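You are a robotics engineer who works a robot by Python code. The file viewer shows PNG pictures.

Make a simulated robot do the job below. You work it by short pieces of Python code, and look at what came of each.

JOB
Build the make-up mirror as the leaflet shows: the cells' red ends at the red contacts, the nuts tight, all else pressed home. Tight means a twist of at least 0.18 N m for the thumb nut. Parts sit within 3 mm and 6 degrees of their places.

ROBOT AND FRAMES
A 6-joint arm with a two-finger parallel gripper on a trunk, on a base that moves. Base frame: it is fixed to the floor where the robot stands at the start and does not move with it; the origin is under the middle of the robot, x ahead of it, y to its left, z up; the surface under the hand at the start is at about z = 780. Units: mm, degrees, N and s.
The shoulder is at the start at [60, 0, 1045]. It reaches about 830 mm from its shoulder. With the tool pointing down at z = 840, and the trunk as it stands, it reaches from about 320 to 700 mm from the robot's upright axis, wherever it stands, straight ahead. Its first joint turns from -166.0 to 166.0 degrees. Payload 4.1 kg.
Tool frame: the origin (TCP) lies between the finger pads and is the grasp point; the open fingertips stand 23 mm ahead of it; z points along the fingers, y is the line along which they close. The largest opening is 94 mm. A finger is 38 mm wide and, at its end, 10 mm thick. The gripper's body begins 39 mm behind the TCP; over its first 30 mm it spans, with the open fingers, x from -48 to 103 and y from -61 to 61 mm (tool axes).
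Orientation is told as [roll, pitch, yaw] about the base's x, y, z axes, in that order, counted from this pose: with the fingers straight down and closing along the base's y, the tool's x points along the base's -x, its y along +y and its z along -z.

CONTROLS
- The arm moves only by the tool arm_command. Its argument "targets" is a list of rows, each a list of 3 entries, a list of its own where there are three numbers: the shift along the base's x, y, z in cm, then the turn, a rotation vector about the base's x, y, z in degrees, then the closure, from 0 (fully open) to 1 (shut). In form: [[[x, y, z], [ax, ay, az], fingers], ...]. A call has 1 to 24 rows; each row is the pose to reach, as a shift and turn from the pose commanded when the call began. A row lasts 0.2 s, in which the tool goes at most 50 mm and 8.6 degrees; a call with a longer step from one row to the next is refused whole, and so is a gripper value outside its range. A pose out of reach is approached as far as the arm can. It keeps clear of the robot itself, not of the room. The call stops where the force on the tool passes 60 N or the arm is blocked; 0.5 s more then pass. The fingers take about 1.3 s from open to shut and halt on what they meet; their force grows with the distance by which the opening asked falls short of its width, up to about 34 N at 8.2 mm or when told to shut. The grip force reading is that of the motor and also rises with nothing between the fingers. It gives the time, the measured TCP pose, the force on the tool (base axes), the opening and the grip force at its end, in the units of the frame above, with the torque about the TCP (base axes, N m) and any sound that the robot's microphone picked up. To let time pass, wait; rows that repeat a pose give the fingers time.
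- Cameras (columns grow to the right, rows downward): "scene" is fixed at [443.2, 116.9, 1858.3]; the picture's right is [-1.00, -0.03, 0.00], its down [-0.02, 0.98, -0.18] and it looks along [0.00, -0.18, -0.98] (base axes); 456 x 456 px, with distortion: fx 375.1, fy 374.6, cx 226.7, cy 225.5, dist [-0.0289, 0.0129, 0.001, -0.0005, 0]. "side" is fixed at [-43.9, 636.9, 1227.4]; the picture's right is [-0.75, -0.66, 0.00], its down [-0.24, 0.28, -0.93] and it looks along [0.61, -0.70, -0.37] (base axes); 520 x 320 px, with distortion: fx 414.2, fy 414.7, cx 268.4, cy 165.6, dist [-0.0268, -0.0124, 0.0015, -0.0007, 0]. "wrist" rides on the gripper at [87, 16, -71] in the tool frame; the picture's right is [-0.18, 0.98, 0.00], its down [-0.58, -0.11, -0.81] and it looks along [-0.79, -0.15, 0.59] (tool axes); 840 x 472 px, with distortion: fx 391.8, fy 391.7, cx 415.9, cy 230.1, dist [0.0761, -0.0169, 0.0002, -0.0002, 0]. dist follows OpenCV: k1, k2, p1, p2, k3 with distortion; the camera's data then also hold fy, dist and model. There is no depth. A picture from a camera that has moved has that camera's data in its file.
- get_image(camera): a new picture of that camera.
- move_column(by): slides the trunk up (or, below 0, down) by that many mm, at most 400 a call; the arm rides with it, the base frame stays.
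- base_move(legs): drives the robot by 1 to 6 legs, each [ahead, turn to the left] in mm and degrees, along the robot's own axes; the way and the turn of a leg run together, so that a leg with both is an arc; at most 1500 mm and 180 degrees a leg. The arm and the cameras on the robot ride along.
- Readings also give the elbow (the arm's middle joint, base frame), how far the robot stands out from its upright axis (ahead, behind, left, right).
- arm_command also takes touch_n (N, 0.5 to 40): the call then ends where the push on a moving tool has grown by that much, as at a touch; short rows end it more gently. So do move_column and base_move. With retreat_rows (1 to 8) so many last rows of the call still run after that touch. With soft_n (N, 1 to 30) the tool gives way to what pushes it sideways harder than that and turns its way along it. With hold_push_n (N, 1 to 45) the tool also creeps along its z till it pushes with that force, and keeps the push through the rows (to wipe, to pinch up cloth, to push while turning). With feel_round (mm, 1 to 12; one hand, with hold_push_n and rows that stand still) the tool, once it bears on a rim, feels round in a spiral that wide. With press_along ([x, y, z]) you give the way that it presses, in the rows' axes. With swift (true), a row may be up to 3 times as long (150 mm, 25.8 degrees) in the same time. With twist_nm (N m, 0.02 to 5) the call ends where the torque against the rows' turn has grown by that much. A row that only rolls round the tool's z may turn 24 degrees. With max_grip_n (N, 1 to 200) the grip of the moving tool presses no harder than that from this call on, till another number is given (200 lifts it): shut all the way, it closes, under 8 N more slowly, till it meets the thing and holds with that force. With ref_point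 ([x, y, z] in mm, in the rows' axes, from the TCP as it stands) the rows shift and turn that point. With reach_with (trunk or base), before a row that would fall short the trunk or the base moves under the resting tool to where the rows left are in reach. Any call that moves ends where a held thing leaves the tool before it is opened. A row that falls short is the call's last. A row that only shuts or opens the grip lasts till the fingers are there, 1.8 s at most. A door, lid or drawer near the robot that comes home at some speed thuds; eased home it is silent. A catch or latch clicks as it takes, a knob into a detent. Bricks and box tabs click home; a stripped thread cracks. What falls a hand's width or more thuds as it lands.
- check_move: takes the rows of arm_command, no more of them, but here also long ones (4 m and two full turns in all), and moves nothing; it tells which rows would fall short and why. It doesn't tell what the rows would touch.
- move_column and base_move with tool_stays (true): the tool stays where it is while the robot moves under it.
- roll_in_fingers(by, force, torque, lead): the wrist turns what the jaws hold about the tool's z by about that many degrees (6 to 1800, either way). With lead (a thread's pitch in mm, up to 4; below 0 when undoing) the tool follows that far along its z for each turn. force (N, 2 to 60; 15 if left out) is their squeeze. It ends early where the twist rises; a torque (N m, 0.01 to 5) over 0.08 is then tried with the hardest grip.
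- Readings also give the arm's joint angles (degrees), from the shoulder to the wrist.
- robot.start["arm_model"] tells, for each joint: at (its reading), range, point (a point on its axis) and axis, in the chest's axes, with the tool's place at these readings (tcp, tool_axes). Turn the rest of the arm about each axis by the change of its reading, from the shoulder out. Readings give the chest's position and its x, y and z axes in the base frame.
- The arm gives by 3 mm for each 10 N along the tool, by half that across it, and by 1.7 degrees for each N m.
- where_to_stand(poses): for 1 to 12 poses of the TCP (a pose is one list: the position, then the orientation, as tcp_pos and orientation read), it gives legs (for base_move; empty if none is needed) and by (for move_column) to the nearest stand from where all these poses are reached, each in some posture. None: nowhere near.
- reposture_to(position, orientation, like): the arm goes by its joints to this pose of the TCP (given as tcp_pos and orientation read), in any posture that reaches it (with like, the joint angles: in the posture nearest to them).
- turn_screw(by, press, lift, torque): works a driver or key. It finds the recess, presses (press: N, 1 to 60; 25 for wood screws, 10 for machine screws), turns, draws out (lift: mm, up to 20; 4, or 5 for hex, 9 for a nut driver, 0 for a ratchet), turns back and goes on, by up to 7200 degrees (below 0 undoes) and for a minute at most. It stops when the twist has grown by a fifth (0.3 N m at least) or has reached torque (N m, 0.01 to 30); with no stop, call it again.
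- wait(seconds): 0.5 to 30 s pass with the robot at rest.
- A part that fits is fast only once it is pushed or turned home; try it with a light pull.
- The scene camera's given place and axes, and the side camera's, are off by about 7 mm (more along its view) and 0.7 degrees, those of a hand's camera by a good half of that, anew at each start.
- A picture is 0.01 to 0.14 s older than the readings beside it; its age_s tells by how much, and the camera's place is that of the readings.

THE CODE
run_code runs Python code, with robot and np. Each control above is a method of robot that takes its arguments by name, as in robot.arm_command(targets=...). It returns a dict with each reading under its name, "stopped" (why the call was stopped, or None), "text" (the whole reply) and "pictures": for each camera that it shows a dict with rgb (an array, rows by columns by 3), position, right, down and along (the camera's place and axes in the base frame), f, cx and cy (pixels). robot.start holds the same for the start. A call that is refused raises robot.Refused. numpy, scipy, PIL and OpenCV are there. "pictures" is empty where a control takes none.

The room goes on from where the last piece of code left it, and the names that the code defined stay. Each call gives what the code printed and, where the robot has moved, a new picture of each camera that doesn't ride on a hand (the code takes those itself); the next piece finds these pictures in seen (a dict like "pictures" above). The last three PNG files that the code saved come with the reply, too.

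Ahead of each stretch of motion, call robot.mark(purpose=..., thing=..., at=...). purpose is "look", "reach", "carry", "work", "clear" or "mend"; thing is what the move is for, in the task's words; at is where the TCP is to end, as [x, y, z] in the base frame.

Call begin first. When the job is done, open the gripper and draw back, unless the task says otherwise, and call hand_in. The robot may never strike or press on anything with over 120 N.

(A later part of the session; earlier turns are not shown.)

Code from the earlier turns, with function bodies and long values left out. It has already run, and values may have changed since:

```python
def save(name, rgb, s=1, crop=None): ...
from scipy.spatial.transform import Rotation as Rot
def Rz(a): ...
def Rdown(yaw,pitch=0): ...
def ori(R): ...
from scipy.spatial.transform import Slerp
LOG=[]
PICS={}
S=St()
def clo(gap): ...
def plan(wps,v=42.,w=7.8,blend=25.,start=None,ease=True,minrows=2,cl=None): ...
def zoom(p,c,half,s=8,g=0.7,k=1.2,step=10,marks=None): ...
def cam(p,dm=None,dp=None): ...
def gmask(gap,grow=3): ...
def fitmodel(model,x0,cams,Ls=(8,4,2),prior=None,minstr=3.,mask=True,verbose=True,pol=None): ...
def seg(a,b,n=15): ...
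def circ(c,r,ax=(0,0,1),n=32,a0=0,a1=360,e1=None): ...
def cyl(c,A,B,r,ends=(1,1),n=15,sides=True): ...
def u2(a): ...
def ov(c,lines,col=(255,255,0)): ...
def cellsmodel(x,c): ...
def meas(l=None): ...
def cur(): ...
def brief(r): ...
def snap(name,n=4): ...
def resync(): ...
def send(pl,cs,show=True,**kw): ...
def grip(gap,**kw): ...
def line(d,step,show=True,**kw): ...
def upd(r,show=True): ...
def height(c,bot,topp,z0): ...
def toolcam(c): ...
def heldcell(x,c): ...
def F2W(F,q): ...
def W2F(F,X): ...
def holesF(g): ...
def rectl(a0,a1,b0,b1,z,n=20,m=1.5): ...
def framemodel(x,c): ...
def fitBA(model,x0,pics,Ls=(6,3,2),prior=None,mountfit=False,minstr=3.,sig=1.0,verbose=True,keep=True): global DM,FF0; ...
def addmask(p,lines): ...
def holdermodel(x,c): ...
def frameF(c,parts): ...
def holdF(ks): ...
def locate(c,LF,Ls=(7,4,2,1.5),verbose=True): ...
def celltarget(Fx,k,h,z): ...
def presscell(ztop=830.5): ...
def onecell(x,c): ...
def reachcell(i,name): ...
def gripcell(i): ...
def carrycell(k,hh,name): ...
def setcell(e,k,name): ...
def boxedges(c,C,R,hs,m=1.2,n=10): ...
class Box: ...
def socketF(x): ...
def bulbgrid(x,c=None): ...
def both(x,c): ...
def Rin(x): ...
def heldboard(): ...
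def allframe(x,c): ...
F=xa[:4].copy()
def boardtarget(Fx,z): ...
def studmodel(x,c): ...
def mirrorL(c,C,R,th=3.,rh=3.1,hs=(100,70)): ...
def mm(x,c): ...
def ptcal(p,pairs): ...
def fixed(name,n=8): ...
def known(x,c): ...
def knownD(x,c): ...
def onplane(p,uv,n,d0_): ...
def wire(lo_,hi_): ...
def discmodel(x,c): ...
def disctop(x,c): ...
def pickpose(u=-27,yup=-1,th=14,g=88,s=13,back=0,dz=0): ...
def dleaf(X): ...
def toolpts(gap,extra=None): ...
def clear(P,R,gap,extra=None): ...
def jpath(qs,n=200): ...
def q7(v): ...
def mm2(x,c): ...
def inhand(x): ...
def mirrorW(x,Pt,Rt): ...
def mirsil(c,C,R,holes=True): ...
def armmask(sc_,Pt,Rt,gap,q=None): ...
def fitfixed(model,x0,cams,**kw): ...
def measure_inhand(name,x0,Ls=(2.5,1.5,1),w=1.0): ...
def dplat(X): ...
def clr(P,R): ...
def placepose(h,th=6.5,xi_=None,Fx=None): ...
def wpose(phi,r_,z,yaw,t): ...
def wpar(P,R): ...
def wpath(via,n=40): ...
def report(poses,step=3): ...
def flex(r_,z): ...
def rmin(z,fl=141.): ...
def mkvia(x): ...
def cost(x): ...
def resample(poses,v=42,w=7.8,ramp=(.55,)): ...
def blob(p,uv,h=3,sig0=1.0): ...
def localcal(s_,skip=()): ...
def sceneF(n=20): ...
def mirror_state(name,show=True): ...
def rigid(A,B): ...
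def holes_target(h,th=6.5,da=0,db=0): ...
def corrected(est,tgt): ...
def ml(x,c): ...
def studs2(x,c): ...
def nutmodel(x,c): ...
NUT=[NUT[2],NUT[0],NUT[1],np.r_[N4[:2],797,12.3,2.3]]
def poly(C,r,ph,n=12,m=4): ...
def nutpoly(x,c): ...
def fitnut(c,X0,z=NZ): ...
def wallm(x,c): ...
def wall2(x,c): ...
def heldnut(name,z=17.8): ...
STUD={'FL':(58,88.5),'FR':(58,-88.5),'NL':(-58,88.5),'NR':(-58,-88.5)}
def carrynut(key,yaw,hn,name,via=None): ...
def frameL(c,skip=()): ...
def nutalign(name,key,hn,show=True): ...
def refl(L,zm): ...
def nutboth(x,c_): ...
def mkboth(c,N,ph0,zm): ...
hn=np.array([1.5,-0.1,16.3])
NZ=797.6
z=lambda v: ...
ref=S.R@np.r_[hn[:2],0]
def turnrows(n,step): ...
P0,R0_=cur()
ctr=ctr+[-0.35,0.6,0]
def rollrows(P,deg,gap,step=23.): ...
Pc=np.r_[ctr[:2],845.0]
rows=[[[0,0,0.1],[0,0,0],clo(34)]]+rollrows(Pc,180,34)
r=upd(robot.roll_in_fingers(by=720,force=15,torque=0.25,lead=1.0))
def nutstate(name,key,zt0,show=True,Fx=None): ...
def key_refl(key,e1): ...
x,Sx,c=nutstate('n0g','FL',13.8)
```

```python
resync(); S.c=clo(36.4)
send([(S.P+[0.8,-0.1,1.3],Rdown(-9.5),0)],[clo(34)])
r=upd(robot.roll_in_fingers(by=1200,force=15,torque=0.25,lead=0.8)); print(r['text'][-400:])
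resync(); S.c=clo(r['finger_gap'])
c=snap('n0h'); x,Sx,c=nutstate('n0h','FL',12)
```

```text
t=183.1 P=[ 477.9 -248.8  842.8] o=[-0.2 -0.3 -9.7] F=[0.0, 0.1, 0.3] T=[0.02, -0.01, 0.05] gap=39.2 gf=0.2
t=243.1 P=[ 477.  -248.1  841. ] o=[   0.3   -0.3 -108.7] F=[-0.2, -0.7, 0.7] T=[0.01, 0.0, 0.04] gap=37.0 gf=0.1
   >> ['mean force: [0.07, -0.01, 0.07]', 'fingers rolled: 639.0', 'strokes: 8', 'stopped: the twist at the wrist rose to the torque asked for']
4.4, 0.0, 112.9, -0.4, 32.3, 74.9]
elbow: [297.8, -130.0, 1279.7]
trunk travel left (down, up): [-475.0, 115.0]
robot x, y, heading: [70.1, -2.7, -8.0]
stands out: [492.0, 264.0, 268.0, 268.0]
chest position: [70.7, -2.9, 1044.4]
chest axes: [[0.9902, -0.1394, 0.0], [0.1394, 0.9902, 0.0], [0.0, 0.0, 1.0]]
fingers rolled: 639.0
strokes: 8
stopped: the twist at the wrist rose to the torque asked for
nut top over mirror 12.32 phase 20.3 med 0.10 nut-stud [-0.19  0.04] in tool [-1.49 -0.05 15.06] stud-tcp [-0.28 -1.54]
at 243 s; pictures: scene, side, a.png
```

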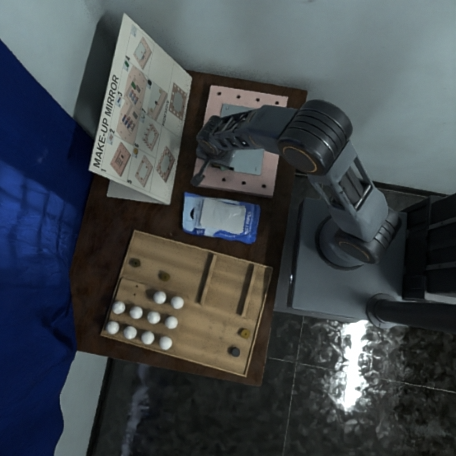

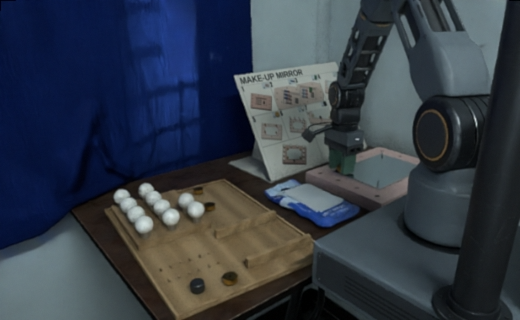

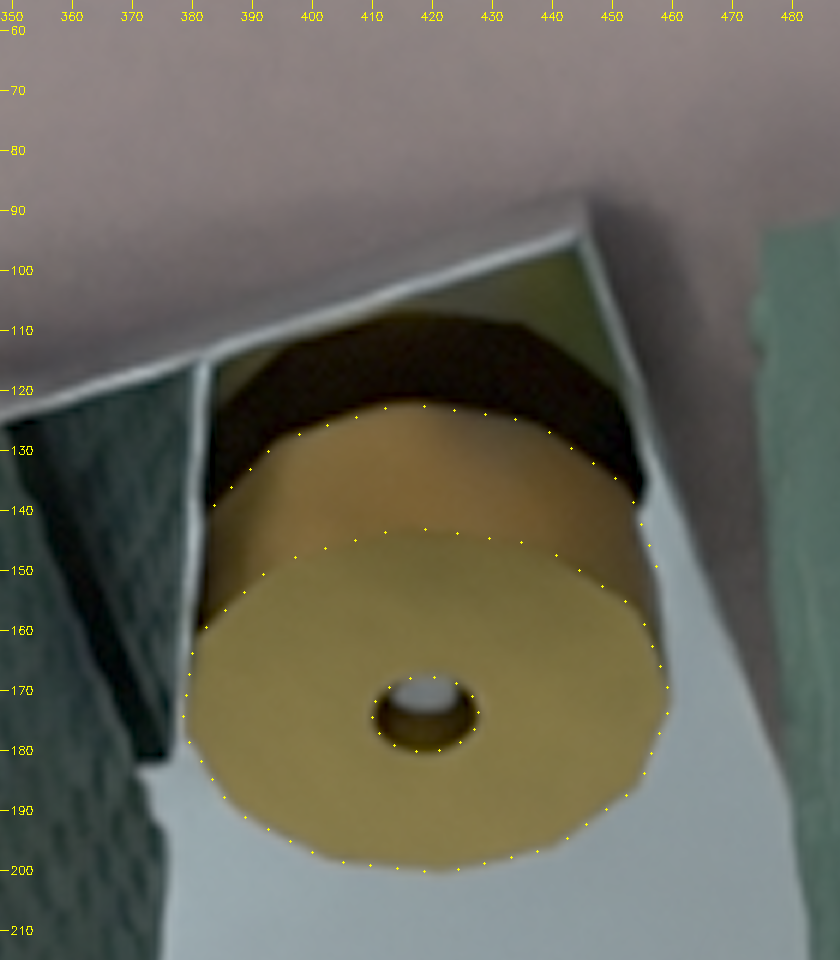

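```python
Pn=S.P+[-0.2,-1.3,0]; Rk=Rdown(-100.5)
send([(Pn,Rk,0),(Pn,Rk,0)],[clo(33),1.0],max_grip_n=200)
y0=ori(meas()[1])[2]
r=upd(robot.arm_command(targets=[[[0,0,0],[0,0,-0.8*(i+1)],1.0] for i in range(16)],twist_nm=0.23))
print('turned',ori(meas()[1])[2]-y0)
resync()
c=snap('n0i'); x,Sx,c=nutstate('n0i','FL',12.5)
```

```text
t=244.0 P=[ 476.6 -249.1  840.6] o=[   0.2    0.2 -100.7] F=[-1.2, 0.3, 0.5] T=[0.01, 0.05, -0.01] gap=23.3 gf=33.5
t=246.9 P=[ 476.6 -248.8  840.6] o=[ 1.000e-01  1.000e-01 -1.073e+02] F=[0.7, 0.5, 0.0] T=[-0.04, -0.01, -0.05] gap=22.7 gf=34.1
   >> ['stopped in row 10: the torque grew by the amount asked; the commanded pose is now the measured one']
turned -6.616051973474683
nut top over mirror 12.09 phase 18.7 med 0.08 nut-stud [-0.22 -0.15] in tool [-0.22 -0.12 15.24] stud-tcp [0.07 0.01]
at 247 s; pictures: scene, side, a.png
```

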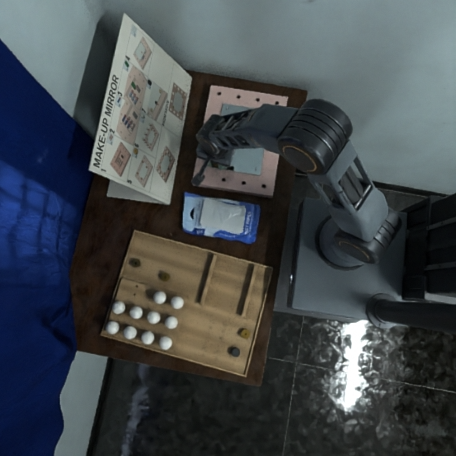

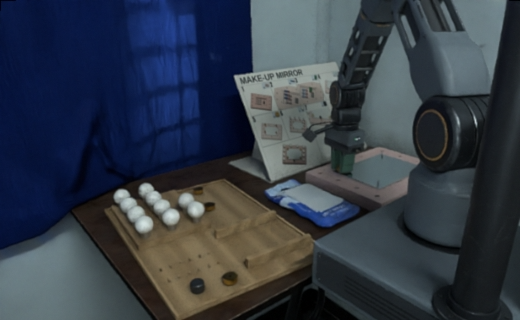

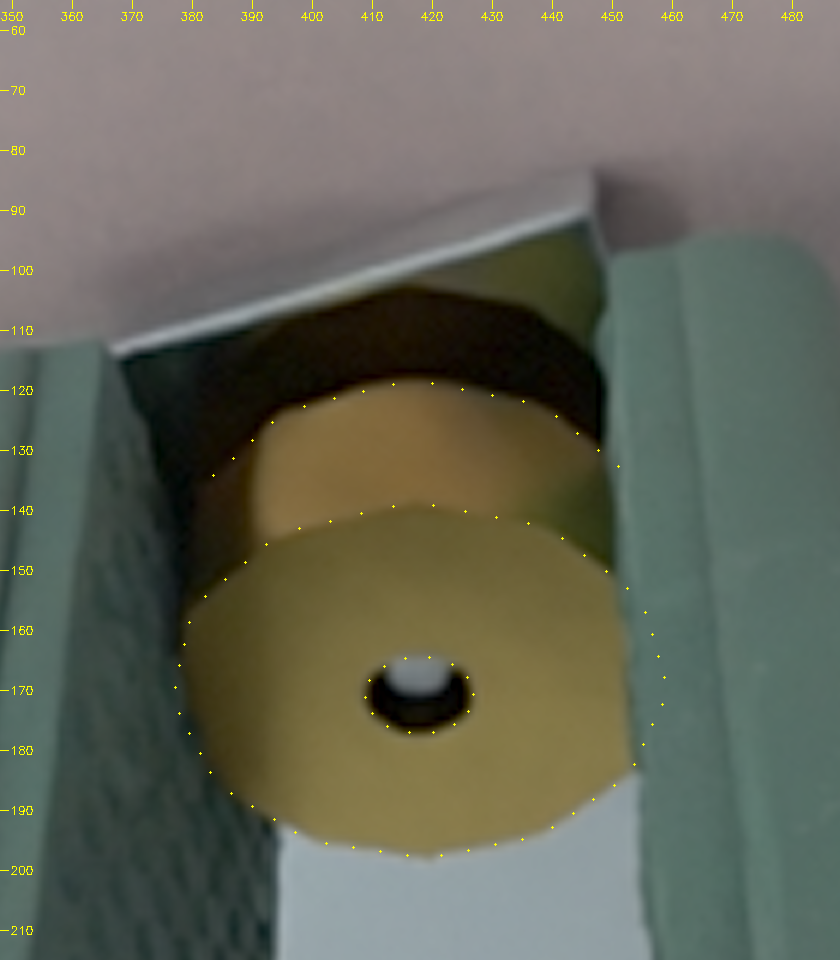

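```python
y0=ori(meas()[1])[2]
r=upd(robot.arm_command(targets=[[[0,0,0],[0,0,-0.9*(i+1)],1.0] for i in range(16)],twist_nm=0.28))
print('turned',ori(meas()[1])[2]-y0)
resync()
c=snap('n0j'); x,Sx,c=nutstate('n0j','FL',12.5)
```

```text
t=248.0 P=[ 476.6 -248.8  840.6] o=[ 1.000e-01  1.000e-01 -1.083e+02] F=[1.4, -0.3, 0.3] T=[-0.06, 0.0, -0.1] gap=22.7 gf=33.5
   >> ['stopped in row 3: the torque grew by the amount asked; the commanded pose is now the measured one']
turned -1.0000011315015058
nut top over mirror 12.13 phase 19.0 med 0.11 nut-stud [-0.21 -0.19] in tool [-0.3  -0.07 15.23] stud-tcp [ 0.07 -0.05]
at 248 s; pictures: scene, side, a.png
```

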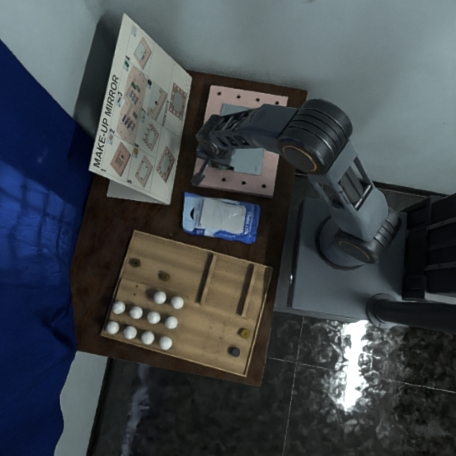

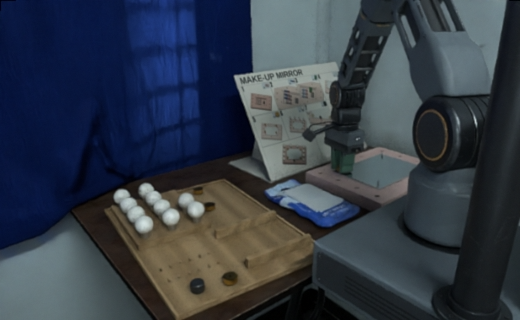

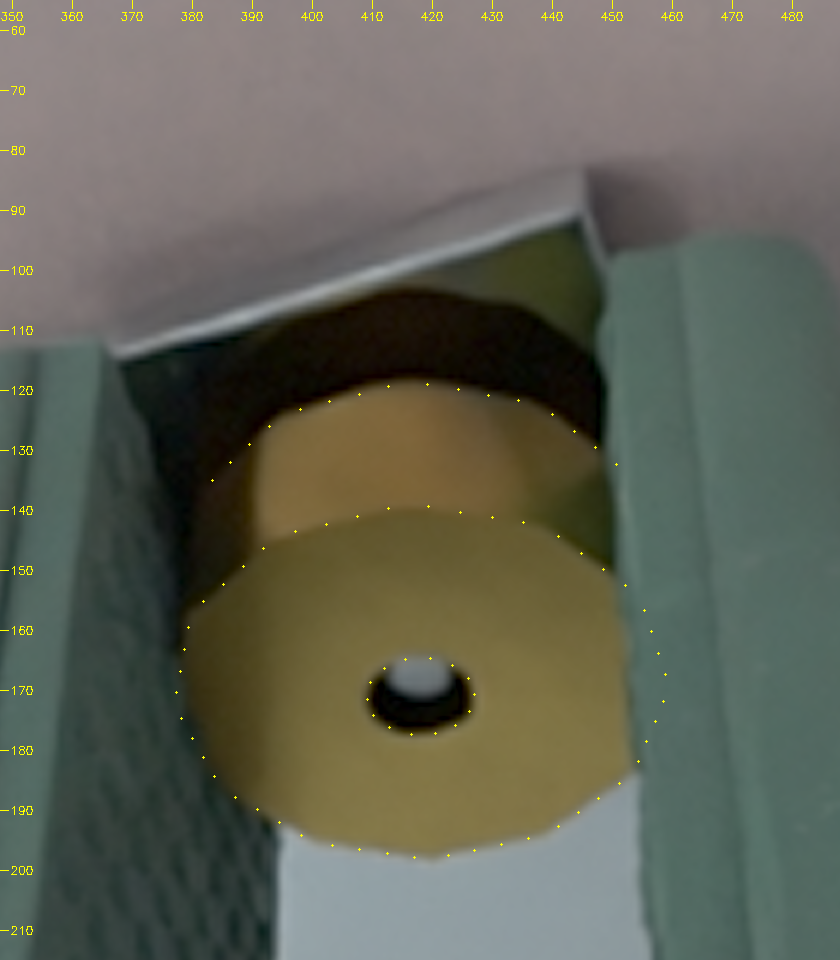

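```python
def fitnut(c,X0,z=None):
    z=NZ if z is None else z
    x=fitmodel(lambda x,c:cyl(c,[x[0],x[1],z-9],[x[0],x[1],z],12.7,n=4)+[circ([x[0],x[1],z],2.8,n=12)],X0[:2],[c],Ls=(14,7,3,2),verbose=False)
    best=None
    for ph in (0,10,20):
        y=fitmodel(lambda y,c:nutpoly([y[0],y[1],z,y[2],y[3]],c),[x[0],x[1],12.9,ph],[c],Ls=(2.5,1.5),verbose=False,prior=lambda y:[(y[2]-12.9)*3])
        if best is None or fitmodel.med<best[0]: best=(fitmodel.med,y,fitmodel.n)
    print('nut',best[1].round(2),'med %.2f'%best[0],best[2]); return best[1]
def settle(pl,k=2):
    """soften the end of a path: the last step is split"""
    (Pa,Ra,_),(Pb,Rb,_)=pl[-2],pl[-1]; Rm_=Slerp([0,1],Rot.from_matrix([Ra,Rb]))(0.75).as_matrix()
    return pl[:-1]+[(Pa+(Pb-Pa)*.75,Rm_,1),(Pb,Rb,1)]
def run(wp,gap=None,gap_at=(0.1,0.6),v=44,w=8.1,blend=22,pre=(),**kw):
    start=cur() if not pre else pre[-1][:2]
    pl=settle(plan(wp,v=v,w=w,blend=blend,start=start)); c0_=S.c if not pre else pre[-1][2]; c1=c0_ if gap is None else clo(gap)
    cs=[c0_+(c1-c0_)*np.clip((f-gap_at[0])/(gap_at[1]-gap_at[0]),0,1) for _,_,f in pl]
    pl=[(p[0],p[1],0) for p in pre]+pl; cs=[p[2] for p in pre]+cs
    nc=int(np.ceil(len(pl)/24)); per=int(np.ceil(len(pl)/nc))
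    for i in range(0,len(pl),per):
        r=send(pl[i:i+per],cs[i:i+per],**kw)
        if r['stopped']: break
    return r
def reachnut(i,name,via=(),pre=()):
    X=NUT[i]; R=Rdown(-14.4); robot.mark(purpose='reach',thing=name,at=[X[0],X[1],813.6])
    run([(np.r_[S.P[:2],890],S.R)]+list(via)+[(np.r_[X[:2],885],R),(np.r_[X[:2],848],R)],gap=32,pre=pre)
    c=snap('n%d'%i); y=fitnut(c,X); print('offset',(y[:2]-c['Pt'][:2]).round(2),'cmd-meas',(S.P-c['Pt']).round(2))
    save('a.png',zoom(c,(420,110),(200,110),3,step=20,marks=[ov(c,nutpoly([y[0],y[1],NZ,y[2],y[3]],c))]))
    return y
robot.mark(purpose='clear',thing='first thumb nut',at=[S.P[0],S.P[1],890])
send([(S.P,S.R,0)],[clo(33)])
y=reachnut(1,'second thumb nut')
```

```text
t=248.7 P=[ 476.6 -248.8  840.6] o=[ 0.000e+00  1.000e-01 -1.081e+02] F=[0.8, 0.5, -0.4] T=[-0.04, -0.01, 0.0] gap=33.0 gf=0.0
   >> ['mean force: [0.06, 0.2, 0.09]']
t=252.2 P=[616.6  84.  848.2] o=[ -0.1   0.1 -14.2] F=[0.1, 0.1, 0.3] T=[-0.02, 0.0, 0.01] gap=33.0 gf=0.2
nut [617.03  86.66  12.86  24.11] med 0.12 [38]
offset [0.46 2.73] cmd-meas [ 0.31  1.49 -0.33]
at 252 s; pictures: scene, side, a.png
```

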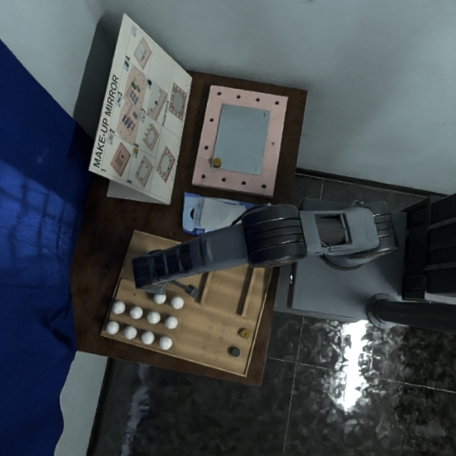

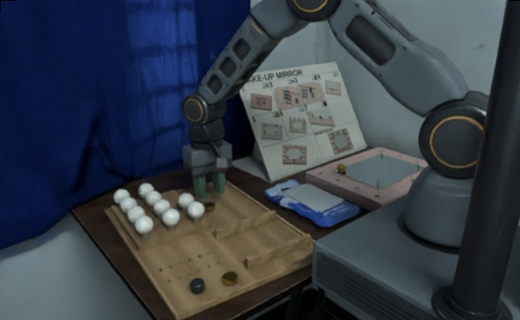

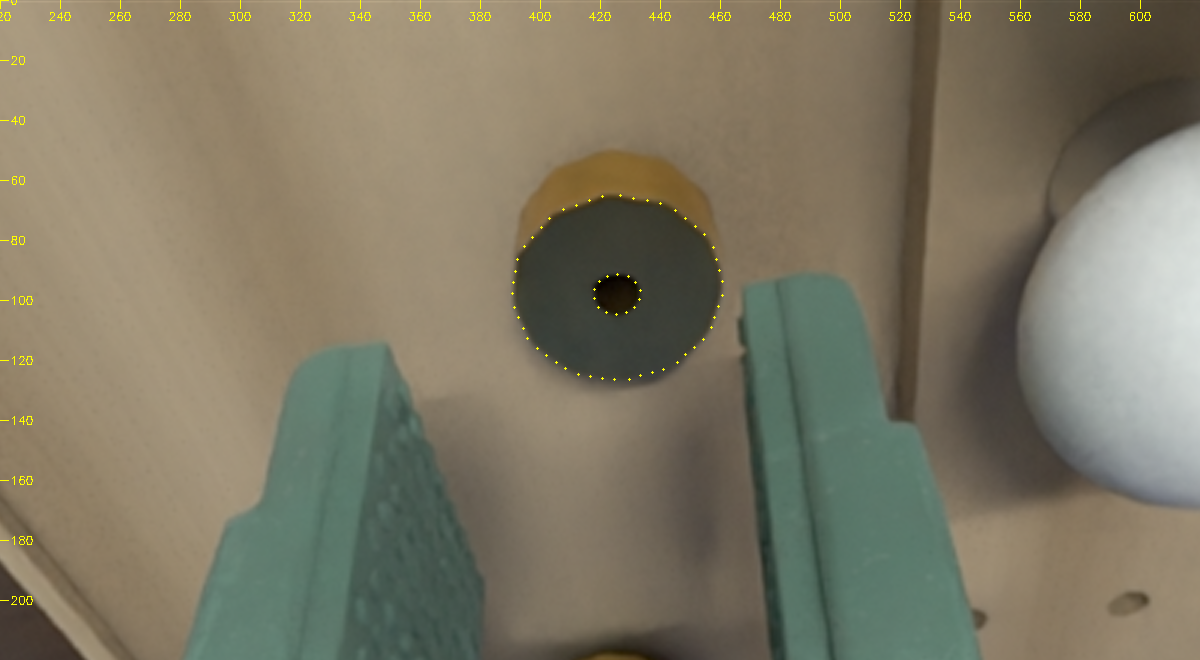

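```python
print(S.P,ori(S.R),S.c, S.r['tcp_pos'],S.r['orientation'])
print(STUD, NUT, NZ)
```

```text
[616.87583168  85.42188387 848.        ] [  0.    0.  -14.4] 0.6595744680851063 [616.1, 82.3, 848.1] [-0.1, 0.2, -14.3]
{'FL': (58, 88.5), 'FR': (58, -88.5), 'NL': (-58, 88.5), 'NR': (-58, -88.5)} [array([603.06124889,   5.16998117, 795.69732559,  12.49009972,
         2.50270964]), array([616.87583168,  85.42188387, 797.33908766,  12.25090148,
         2.3555711 ]), array([703.62893197,  47.19392058, 797.07060397,  12.13345861,
         2.19632586]), array([392.55675995, 236.28957486, 797.        ,  12.3       ,
         2.3       ])] 797.6
at 252 s; pictures: none, as the robot has not moved
```

```python
T=np.array([617.2,87.3,813.6]); R=Rdown(-5.9)
send([(np.r_[T[:2],836],Rdown(-10),0),(np.r_[T[:2],822],R,0),(np.r_[T[:2],815.5],R,0),(T,R,0)],[S.c]*4)
c=snap('n1b'); y=fitnut(c,[617.03,86.66]); print('in tool',(c['Rt'].T@(np.r_[y[:2],NZ]-c['Pt'])).round(2),c['Pt'].round(2))
save('a.png',zoom(c,(418,150),(110,90),5,marks=[ov(c,nutpoly([y[0],y[1],NZ,y[2],y[3]],c))]))
```

```text
t=253.3 P=[618.   85.4 813.8] o=[-0.1  0.1 -5.5] F=[0.4, 0.6, 0.3] T=[-0.01, -0.03, -0.01] gap=33.0 gf=0.0
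nut [616.63  87.1   12.76  24.67] med 0.10 [39]
in tool [ 1.13  1.57 16.05] [617.65  85.46 813.65]
at 253 s; pictures: scene, side, a.png
```

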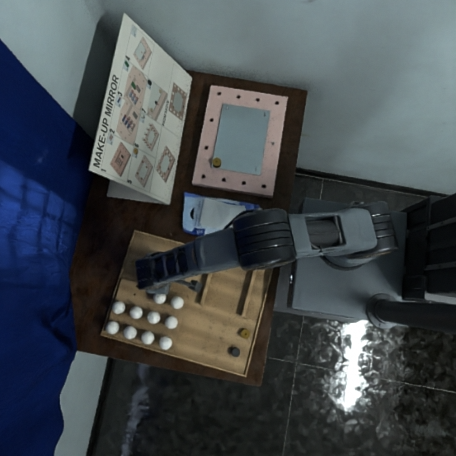

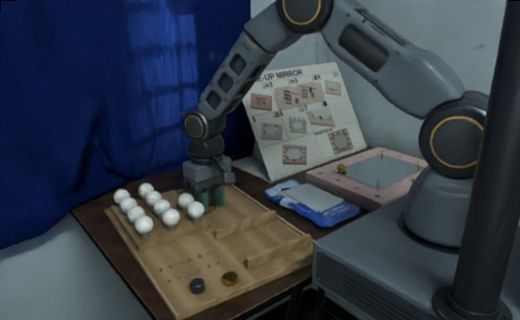

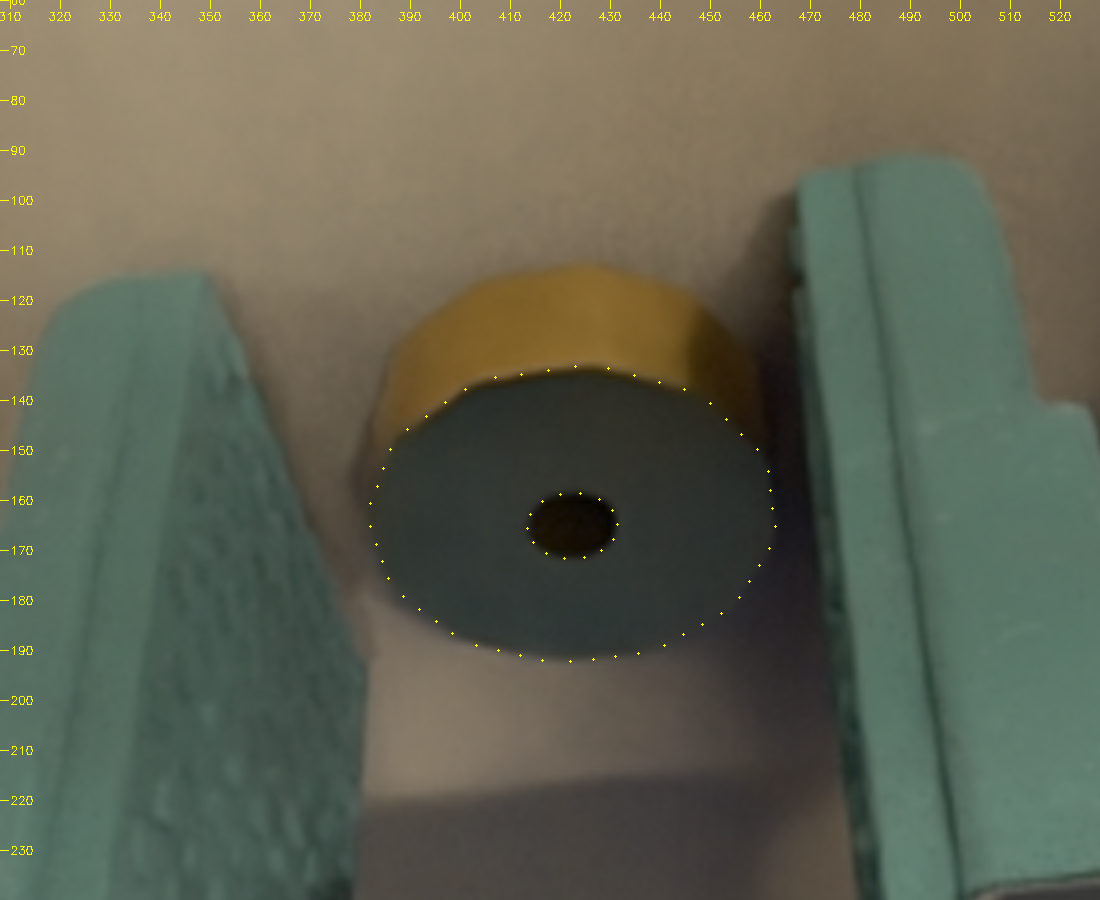

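```python
T=S.P+[-1.0,1.3,0]
send([(T,S.R,0),(T,S.R,0)],[S.c,1.0],max_grip_n=20)
snap('hn1'); HN=heldnut('hn1',16.1); print(HN, meas()[0])
save('a.png',zoom(heldnut.t,(418,150),(110,90),5,marks=[ov(heldnut.t,heldnut.lines)]))
for key in ('NR','FR','NL'):
    print(key,F2W(F,[*STUD[key],0]))
print([l for l in LOG[-1]])
```

```text
t=254.3 P=[616.2  87.8 814.1] o=[-0.1  0.1 -5.5] F=[0.3, -0.3, -0.3] T=[-0.02, -0.02, 0.0] gap=23.6 gf=19.0
fit [-1.83 -0.24 17.8 ] n [40] med 0.08
[-1.82977857 -0.23778827 17.79503614] [616.20220023  87.7981385  814.07208514]
NR [ 335.15184653 -407.44722109  809.98210204]
FR [ 449.75674684 -425.38368739  809.98210204]
NL [ 362.52042011 -232.57595078  809.98210204]
['stopped', 'text', 'time_s', 'tcp_pos', 'orientation', 'ft_force', 'ft_torque', 'finger_gap', 'grip_force', 'joint angles', 'elbow', "joints allow a turn about the tool's z of", 'trunk travel left (down, up)', 'robot x, y, heading', 'stands out', 'chest position', 'chest axes']
at 254 s; pictures: scene, side, a.png
```

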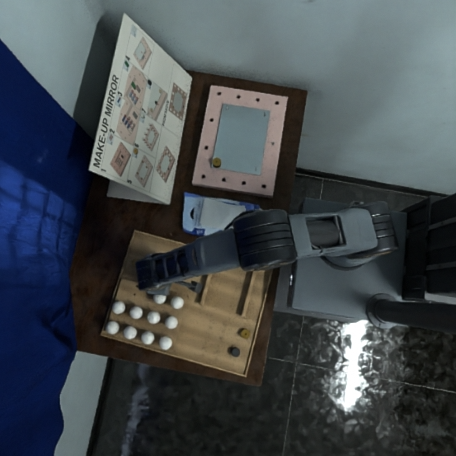

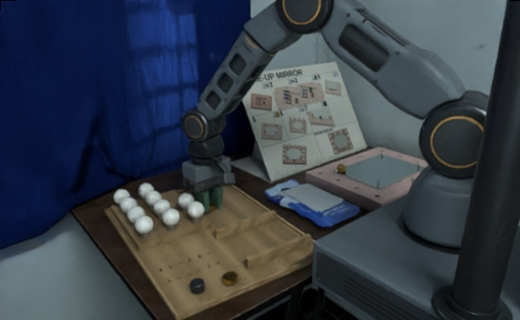

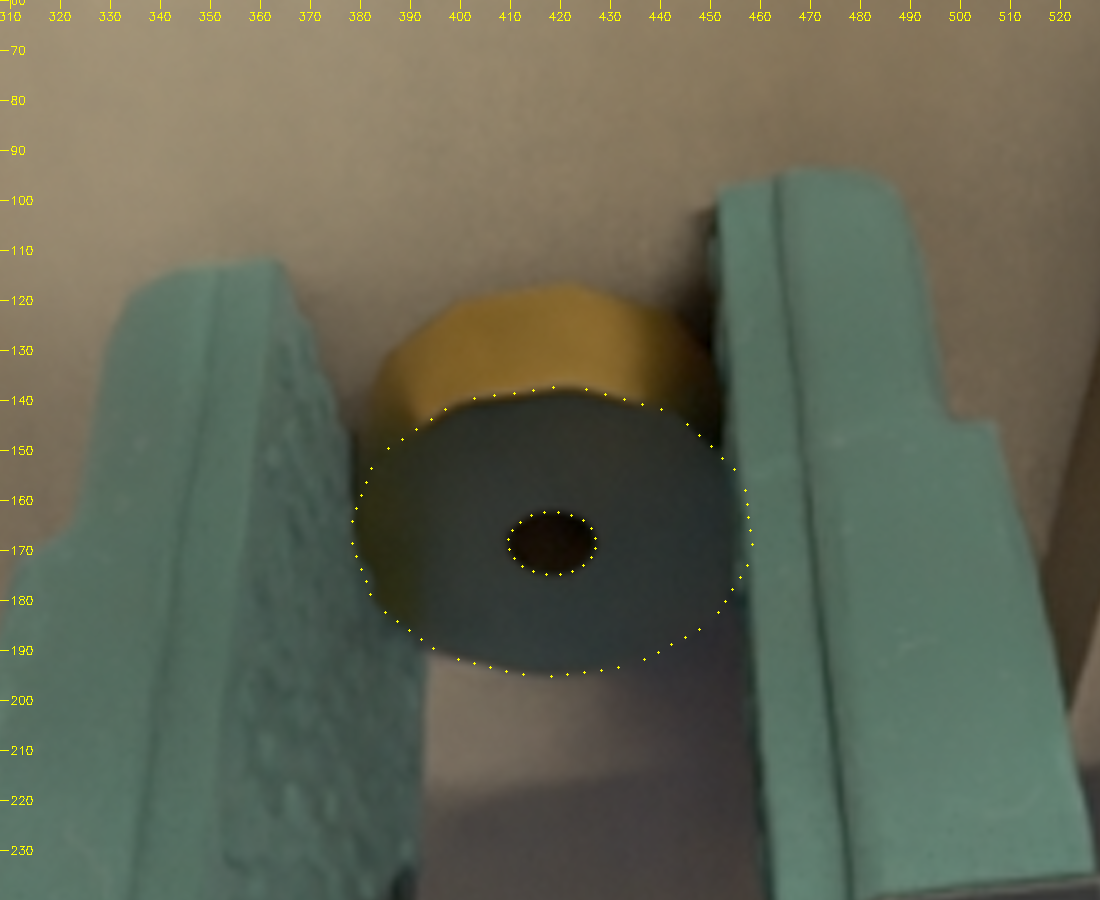

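```python
HN=np.array([-0.45,-0.05,16.4])
Tn=F2W(F,[*STUD['NR'],0])
for yw in (-39,-69,-99,-129,-159): print(yw,clr(np.r_[Tn[:2],840],Rdown(yw)).round(0))
T=carrynut('NR',-39,HN,'second thumb nut')
c=snap('a2'); addmask(PICS['a2'],[circ(HN,13.3),circ(HN+[0,0,12],13.3)])
e,es=nutalign('a2','NR',HN); print(S.r["joints allow a turn about the tool's z of"], c['Pt'])
save('b.png',zoom(c,(420,236),(419,235),1,step=50,marks=[ov(c,locate.lines)]))
```

```text
-39 [202.  58. 115. 541.  -7.]
-69 [203.  58. 122. 497.  -7.]
-99 [215.  75. 155. 484.  -7.]
-129 [187.  58. 175. 493.  -7.]
-159 [165.  58. 179. 524.  -7.]
t=258.5 P=[ 334.8 -408.8  855.8] o=[ -0.2  -0.  -38.4] F=[0.2, -0.4, -0.2] T=[0.02, -0.01, 0.01] gap=23.5 gf=19.0
fit [ 4.0641e+02 -3.2824e+02  8.0924e+02 -8.7700e+00 -6.0000e-02 -0.0000e+00] n [67] med 0.11
fit [ 335.24 -407.05] n [5] med 0.15
frame says [0.83 2.68] stud says [0.47 2.48] cmd-meas [ 0.34  2.03 -0.11] [ -0.19  -0.   -38.44]
[190.0, -150.0] [ 334.49626854 -409.15151687  856.00992948]
at 258 s; pictures: scene, side, a.png, b.png
```

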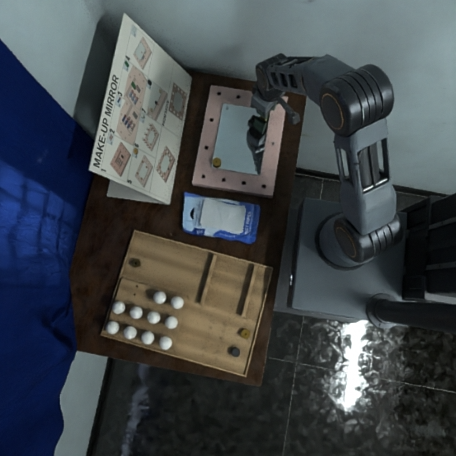

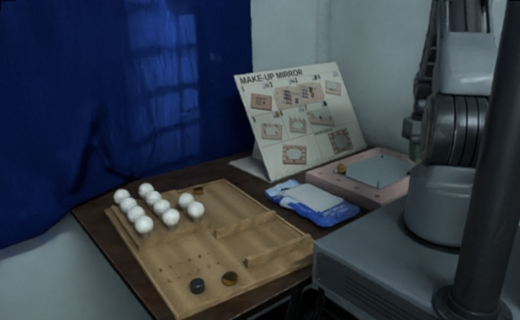

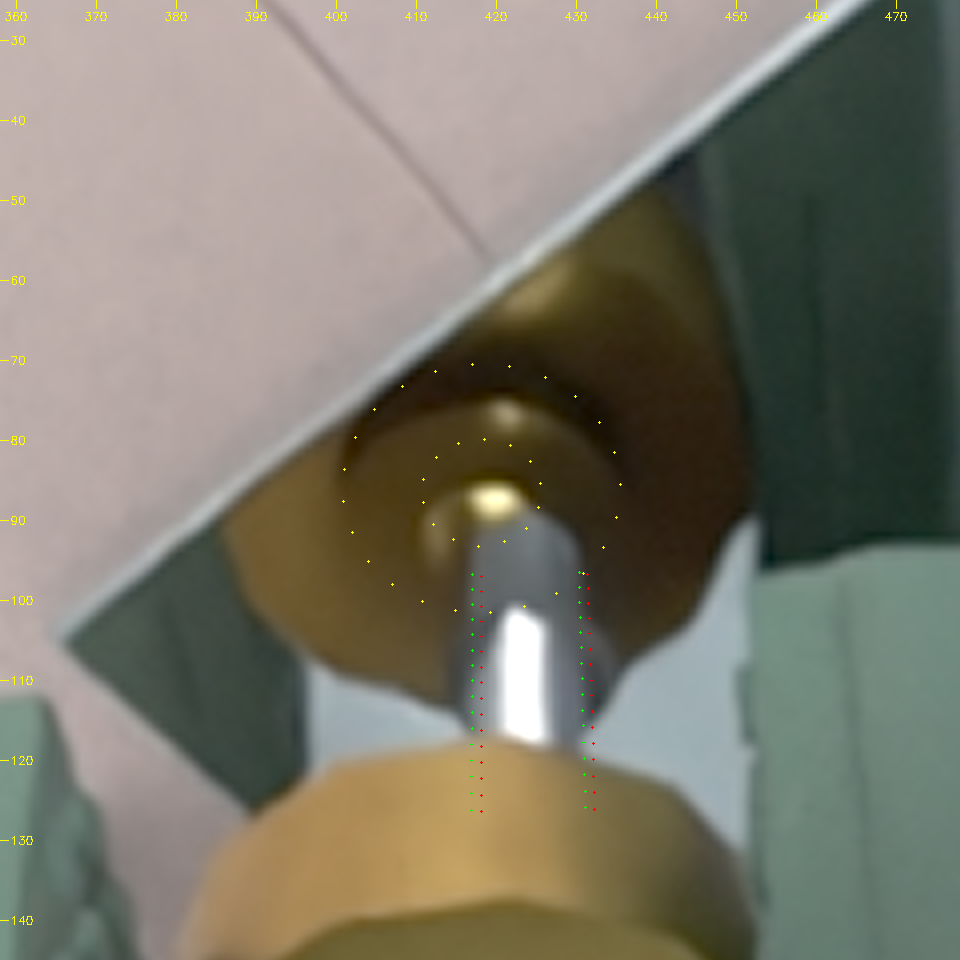

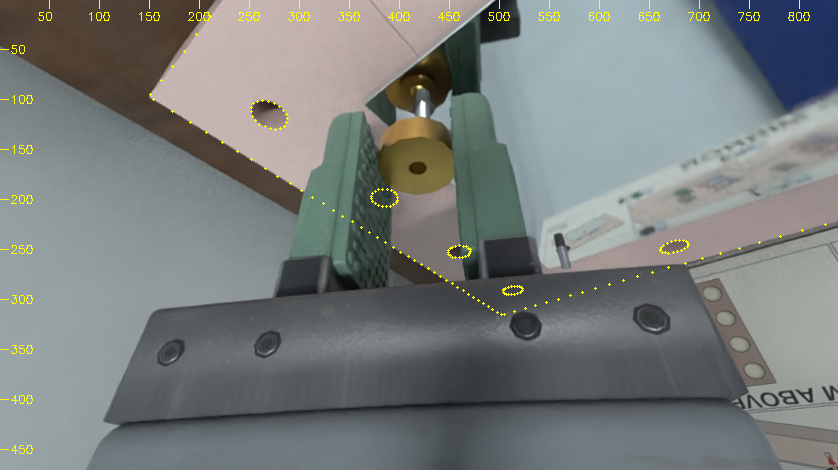

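```python
line([0.5,1.8,-1.5],1.3)
c=snap('a2b'); addmask(PICS['a2b'],[circ(HN,13.3),circ(HN+[0,0,12],13.3)])
e,es=nutalign('a2b','NR',HN); print(c['Pt'])
```

```text
t=259.3 P=[ 335.3 -406.2  855.2] o=[ -0.2  -0.  -38.4] F=[-0.3, 0.6, -0.2] T=[-0.02, 0.01, 0.0] gap=23.5 gf=19.7
fit [ 4.0677e+02 -3.2758e+02  8.0901e+02 -8.8100e+00 -4.0000e-02  2.0000e-02] n [67] med 0.10
fit [ 335.33 -406.29] n [5] med 0.23
frame says [0.13 0.35] stud says [-0.43  0.2 ] cmd-meas [-0.16  0.79 -0.89] [-1.800e-01 -1.000e-02 -3.844e+01]
[ 335.49089792 -406.11766499  855.28551007]
at 259 s; pictures: scene, side, a.png
```

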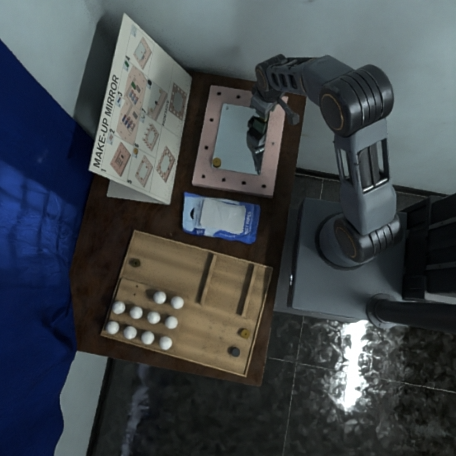

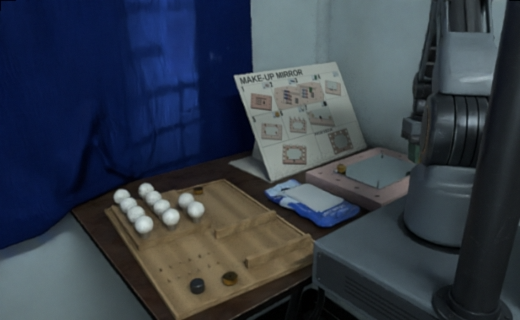

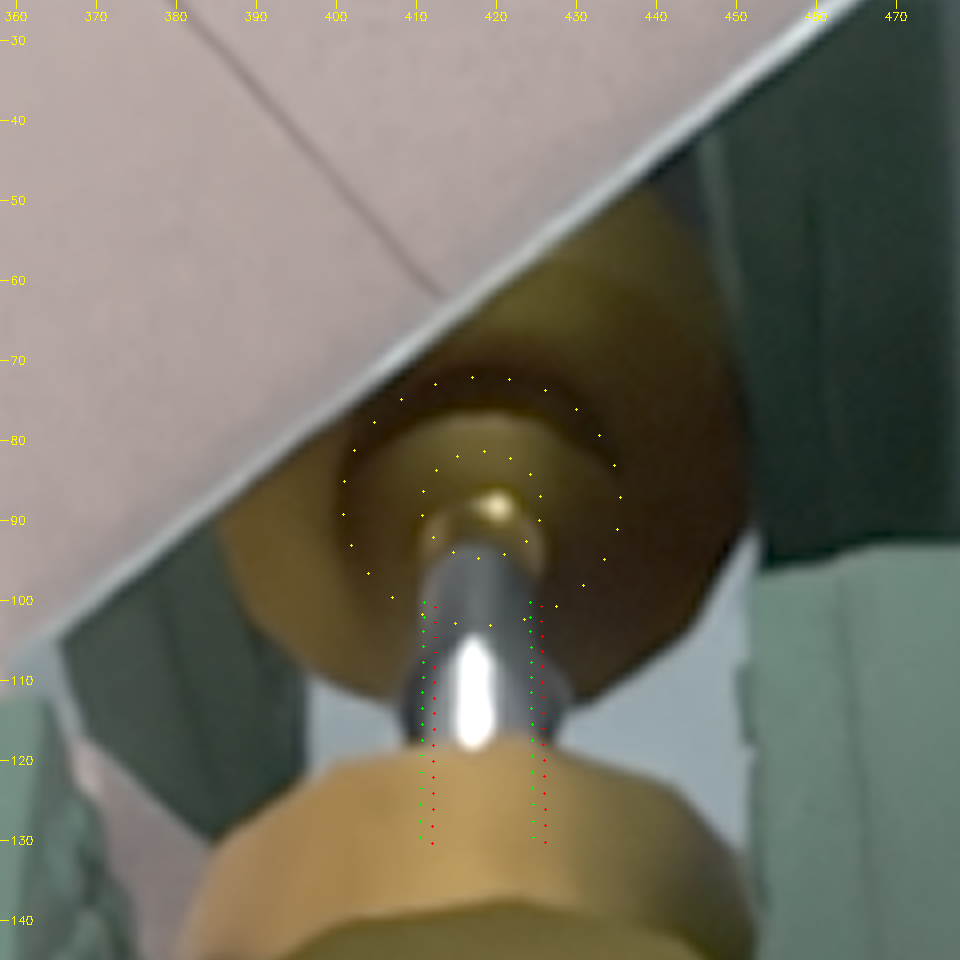

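```python
r=line([0,0,-10],1.25,touch_n=3)
c=snap('a2c'); x,Sx,c=nutstate('a2c','NR',16.0); print(S.P,meas()[0])
```

```text
t=261.4 P=[ 335.6 -406.3  846.7] o=[ -0.2  -0.  -38.5] F=[-0.4, -0.4, -0.1] T=[0.02, 0.02, -0.02] gap=22.9 gf=19.5
   >> ["stopped in row 8: the force on the tool changed by as much as was asked; the commanded pose now lies on the row's line, as far along as the tool got"]
nut top over mirror 15.66 phase 12.6 med 0.13 nut-stud [ 0.29 -0.92] in tool [-1.63 -0.1  17.14] stud-tcp [ 0.88 -0.24]
[ 335.33359686 -405.32516961  846.74537314] [ 335.56037801 -406.29222866  846.74537314]
at 261 s; pictures: scene, side, a.png
```

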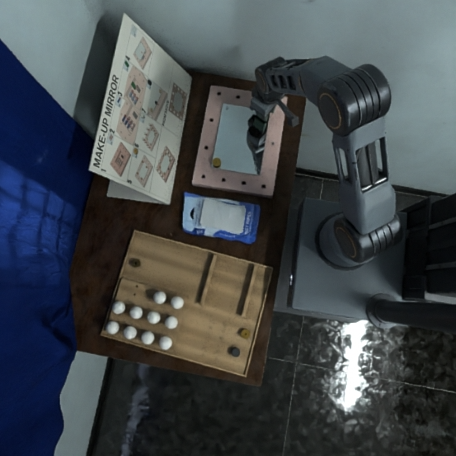

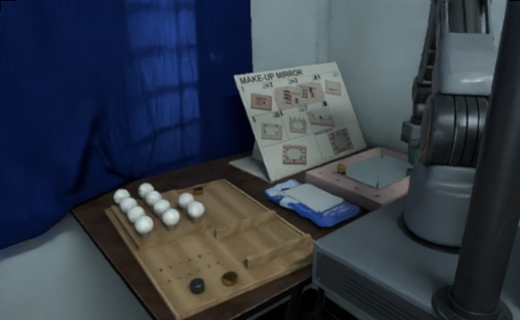

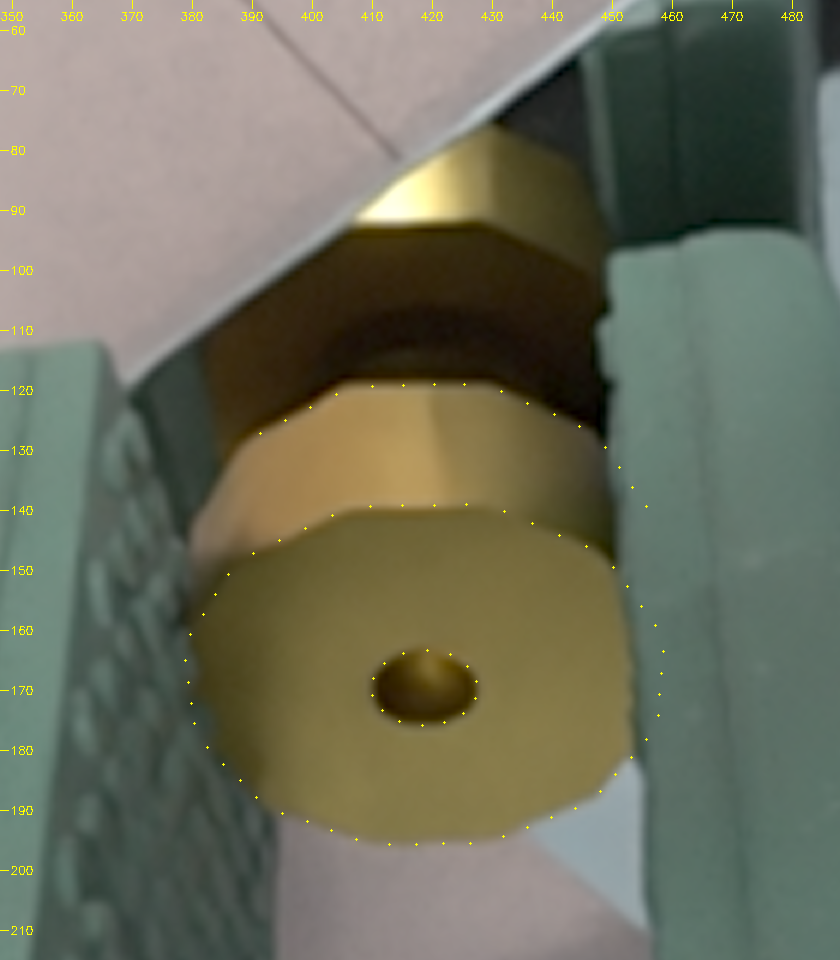

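```python
robot.mark(purpose='work',thing='second thumb nut',at=[336.3,-406.3,842])
send([(S.P+[0.8,-0.9,-0.9],S.R,0)],[1.0])
r=upd(robot.roll_in_fingers(by=1800,force=15,torque=0.3,lead=0.8)); print(r['text'][:400])
resync(); S.c=clo(r['finger_gap'])
c=snap('a2d'); x,Sx,c=nutstate('a2d','NR',12.4)
```

```text
t=261.8 P=[ 335.9 -406.2  847. ] o=[ -0.2   0.  -38.4] F=[-3.7, -0.2, 3.6] T=[0.02, 0.03, 0.03] gap=22.9 gf=19.8
t=320.6 P=[ 335.6 -406.2  842.4] o=[ -0.7   0.4 150.6] F=[0.5, 0.0, 0.7] T=[0.02, -0.01, 0.02] gap=37.4 gf=0.0
   >> ['mean force: [0.04, 0.27, 0.26]', 'fingers rolled: 1070.0', 'strokes: 7']
time_s: 320.6
tcp_pos: [335.8, -407.1, 842.8]
orientation: [-0.7, 0.4, 150.6]
ft_force: [0.5, 0.0, 0.7]
mean force: [0.04, 0.27, 0.26]
ft_torque: [0.02, -0.01, 0.02]
finger_gap: 37.4
grip_force: 0.0
joint angles: [54.8, 37.3, 0.0, 106.8, 1.3, 36.0, 145.5]
elbow: [228.9, -207.2, 1267.7]
trunk travel left (down, up): [-475.0, 115.0]
robot x, y, heading: [70.1, -2.7, -8.0]
stands out: [421.0, 264.0, 
nut top over mirror 14.10 phase 22.5 med 0.13 nut-stud [ 0.05 -0.66] in tool [ 0.15 -0.11 14.85] stud-tcp [0.31 0.8 ]
at 321 s; pictures: scene, side, a.png
```

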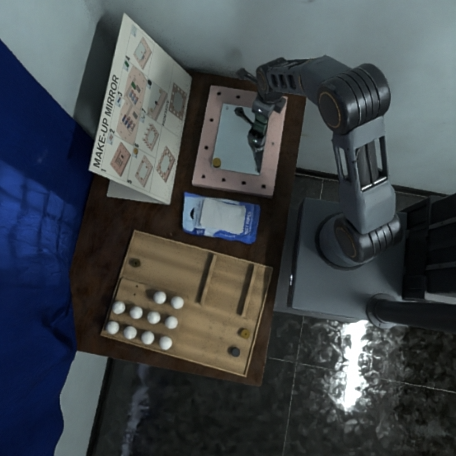

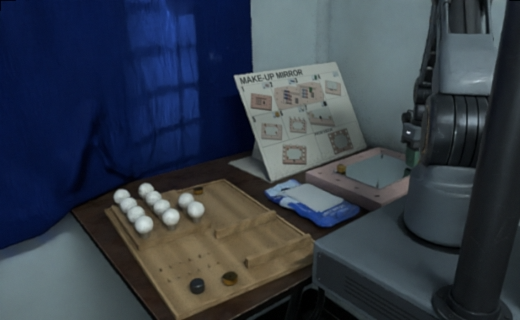

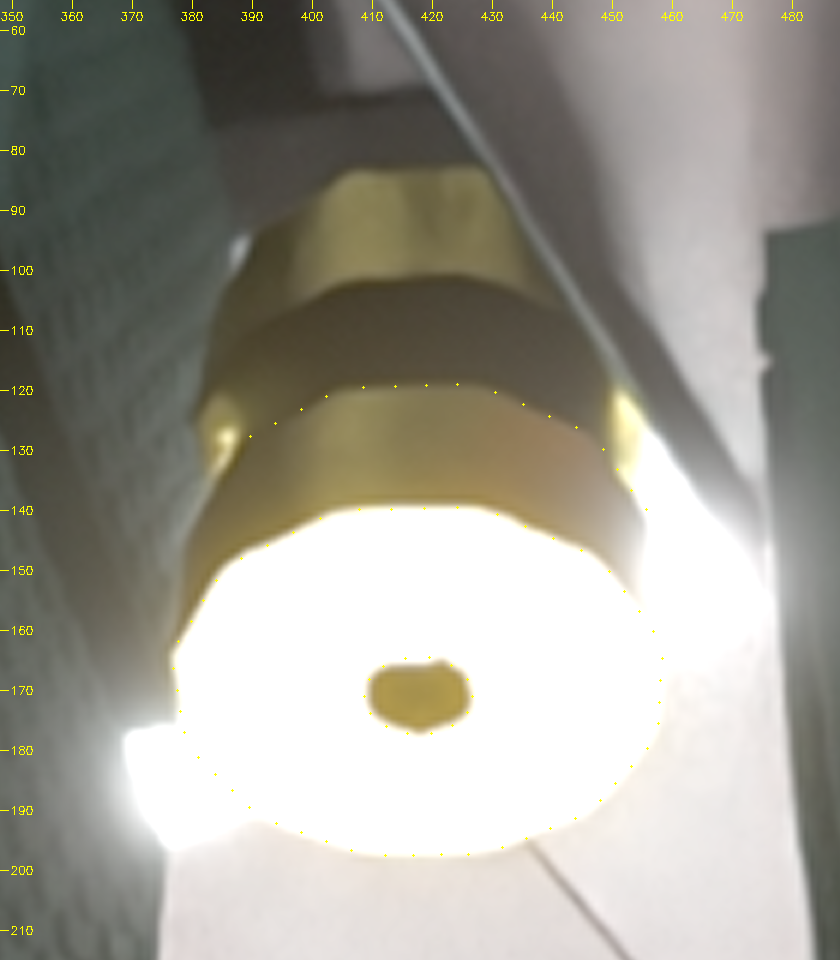

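```python
r=upd(robot.roll_in_fingers(by=1200,force=15,torque=0.3,lead=0.8)); print(r['text'][-400:])
resync(); S.c=clo(r['finger_gap'])
c=snap('a2e'); x,Sx,c=nutstate('a2e','NR',12.4)
```

```text
t=374.4 P=[ 335.5 -405.8  841.2] o=[  0.5   0.4 -76. ] F=[0.8, -0.5, -0.1] T=[-0.03, 0.0, 0.0] gap=36.3 gf=0.1
   >> ['mean force: [-0.02, -0.01, -0.06]', 'fingers rolled: 405.0', 'strokes: 6', 'stopped: the twist at the wrist rose to the torque asked for']
37.5, 0.0, 106.7, 1.1, 36.0, 12.4]
elbow: [227.4, -205.7, 1270.3]
trunk travel left (down, up): [-475.0, 115.0]
robot x, y, heading: [70.1, -2.7, -8.0]
stands out: [373.0, 264.0, 268.0, 421.0]
chest position: [70.7, -3.0, 1044.4]
chest axes: [[0.9902, -0.1394, 0.0], [0.1394, 0.9902, 0.0], [0.0, 0.0, 1.0]]
fingers rolled: 405.0
strokes: 6
stopped: the twist at the wrist rose to the torque asked for
nut top over mirror 12.77 phase 13.3 med 0.18 nut-stud [-0.05 -0.7 ] in tool [-1.26  0.12 14.64] stud-tcp [ 0.59 -0.35]
at 374 s; pictures: scene, side, a.png
```

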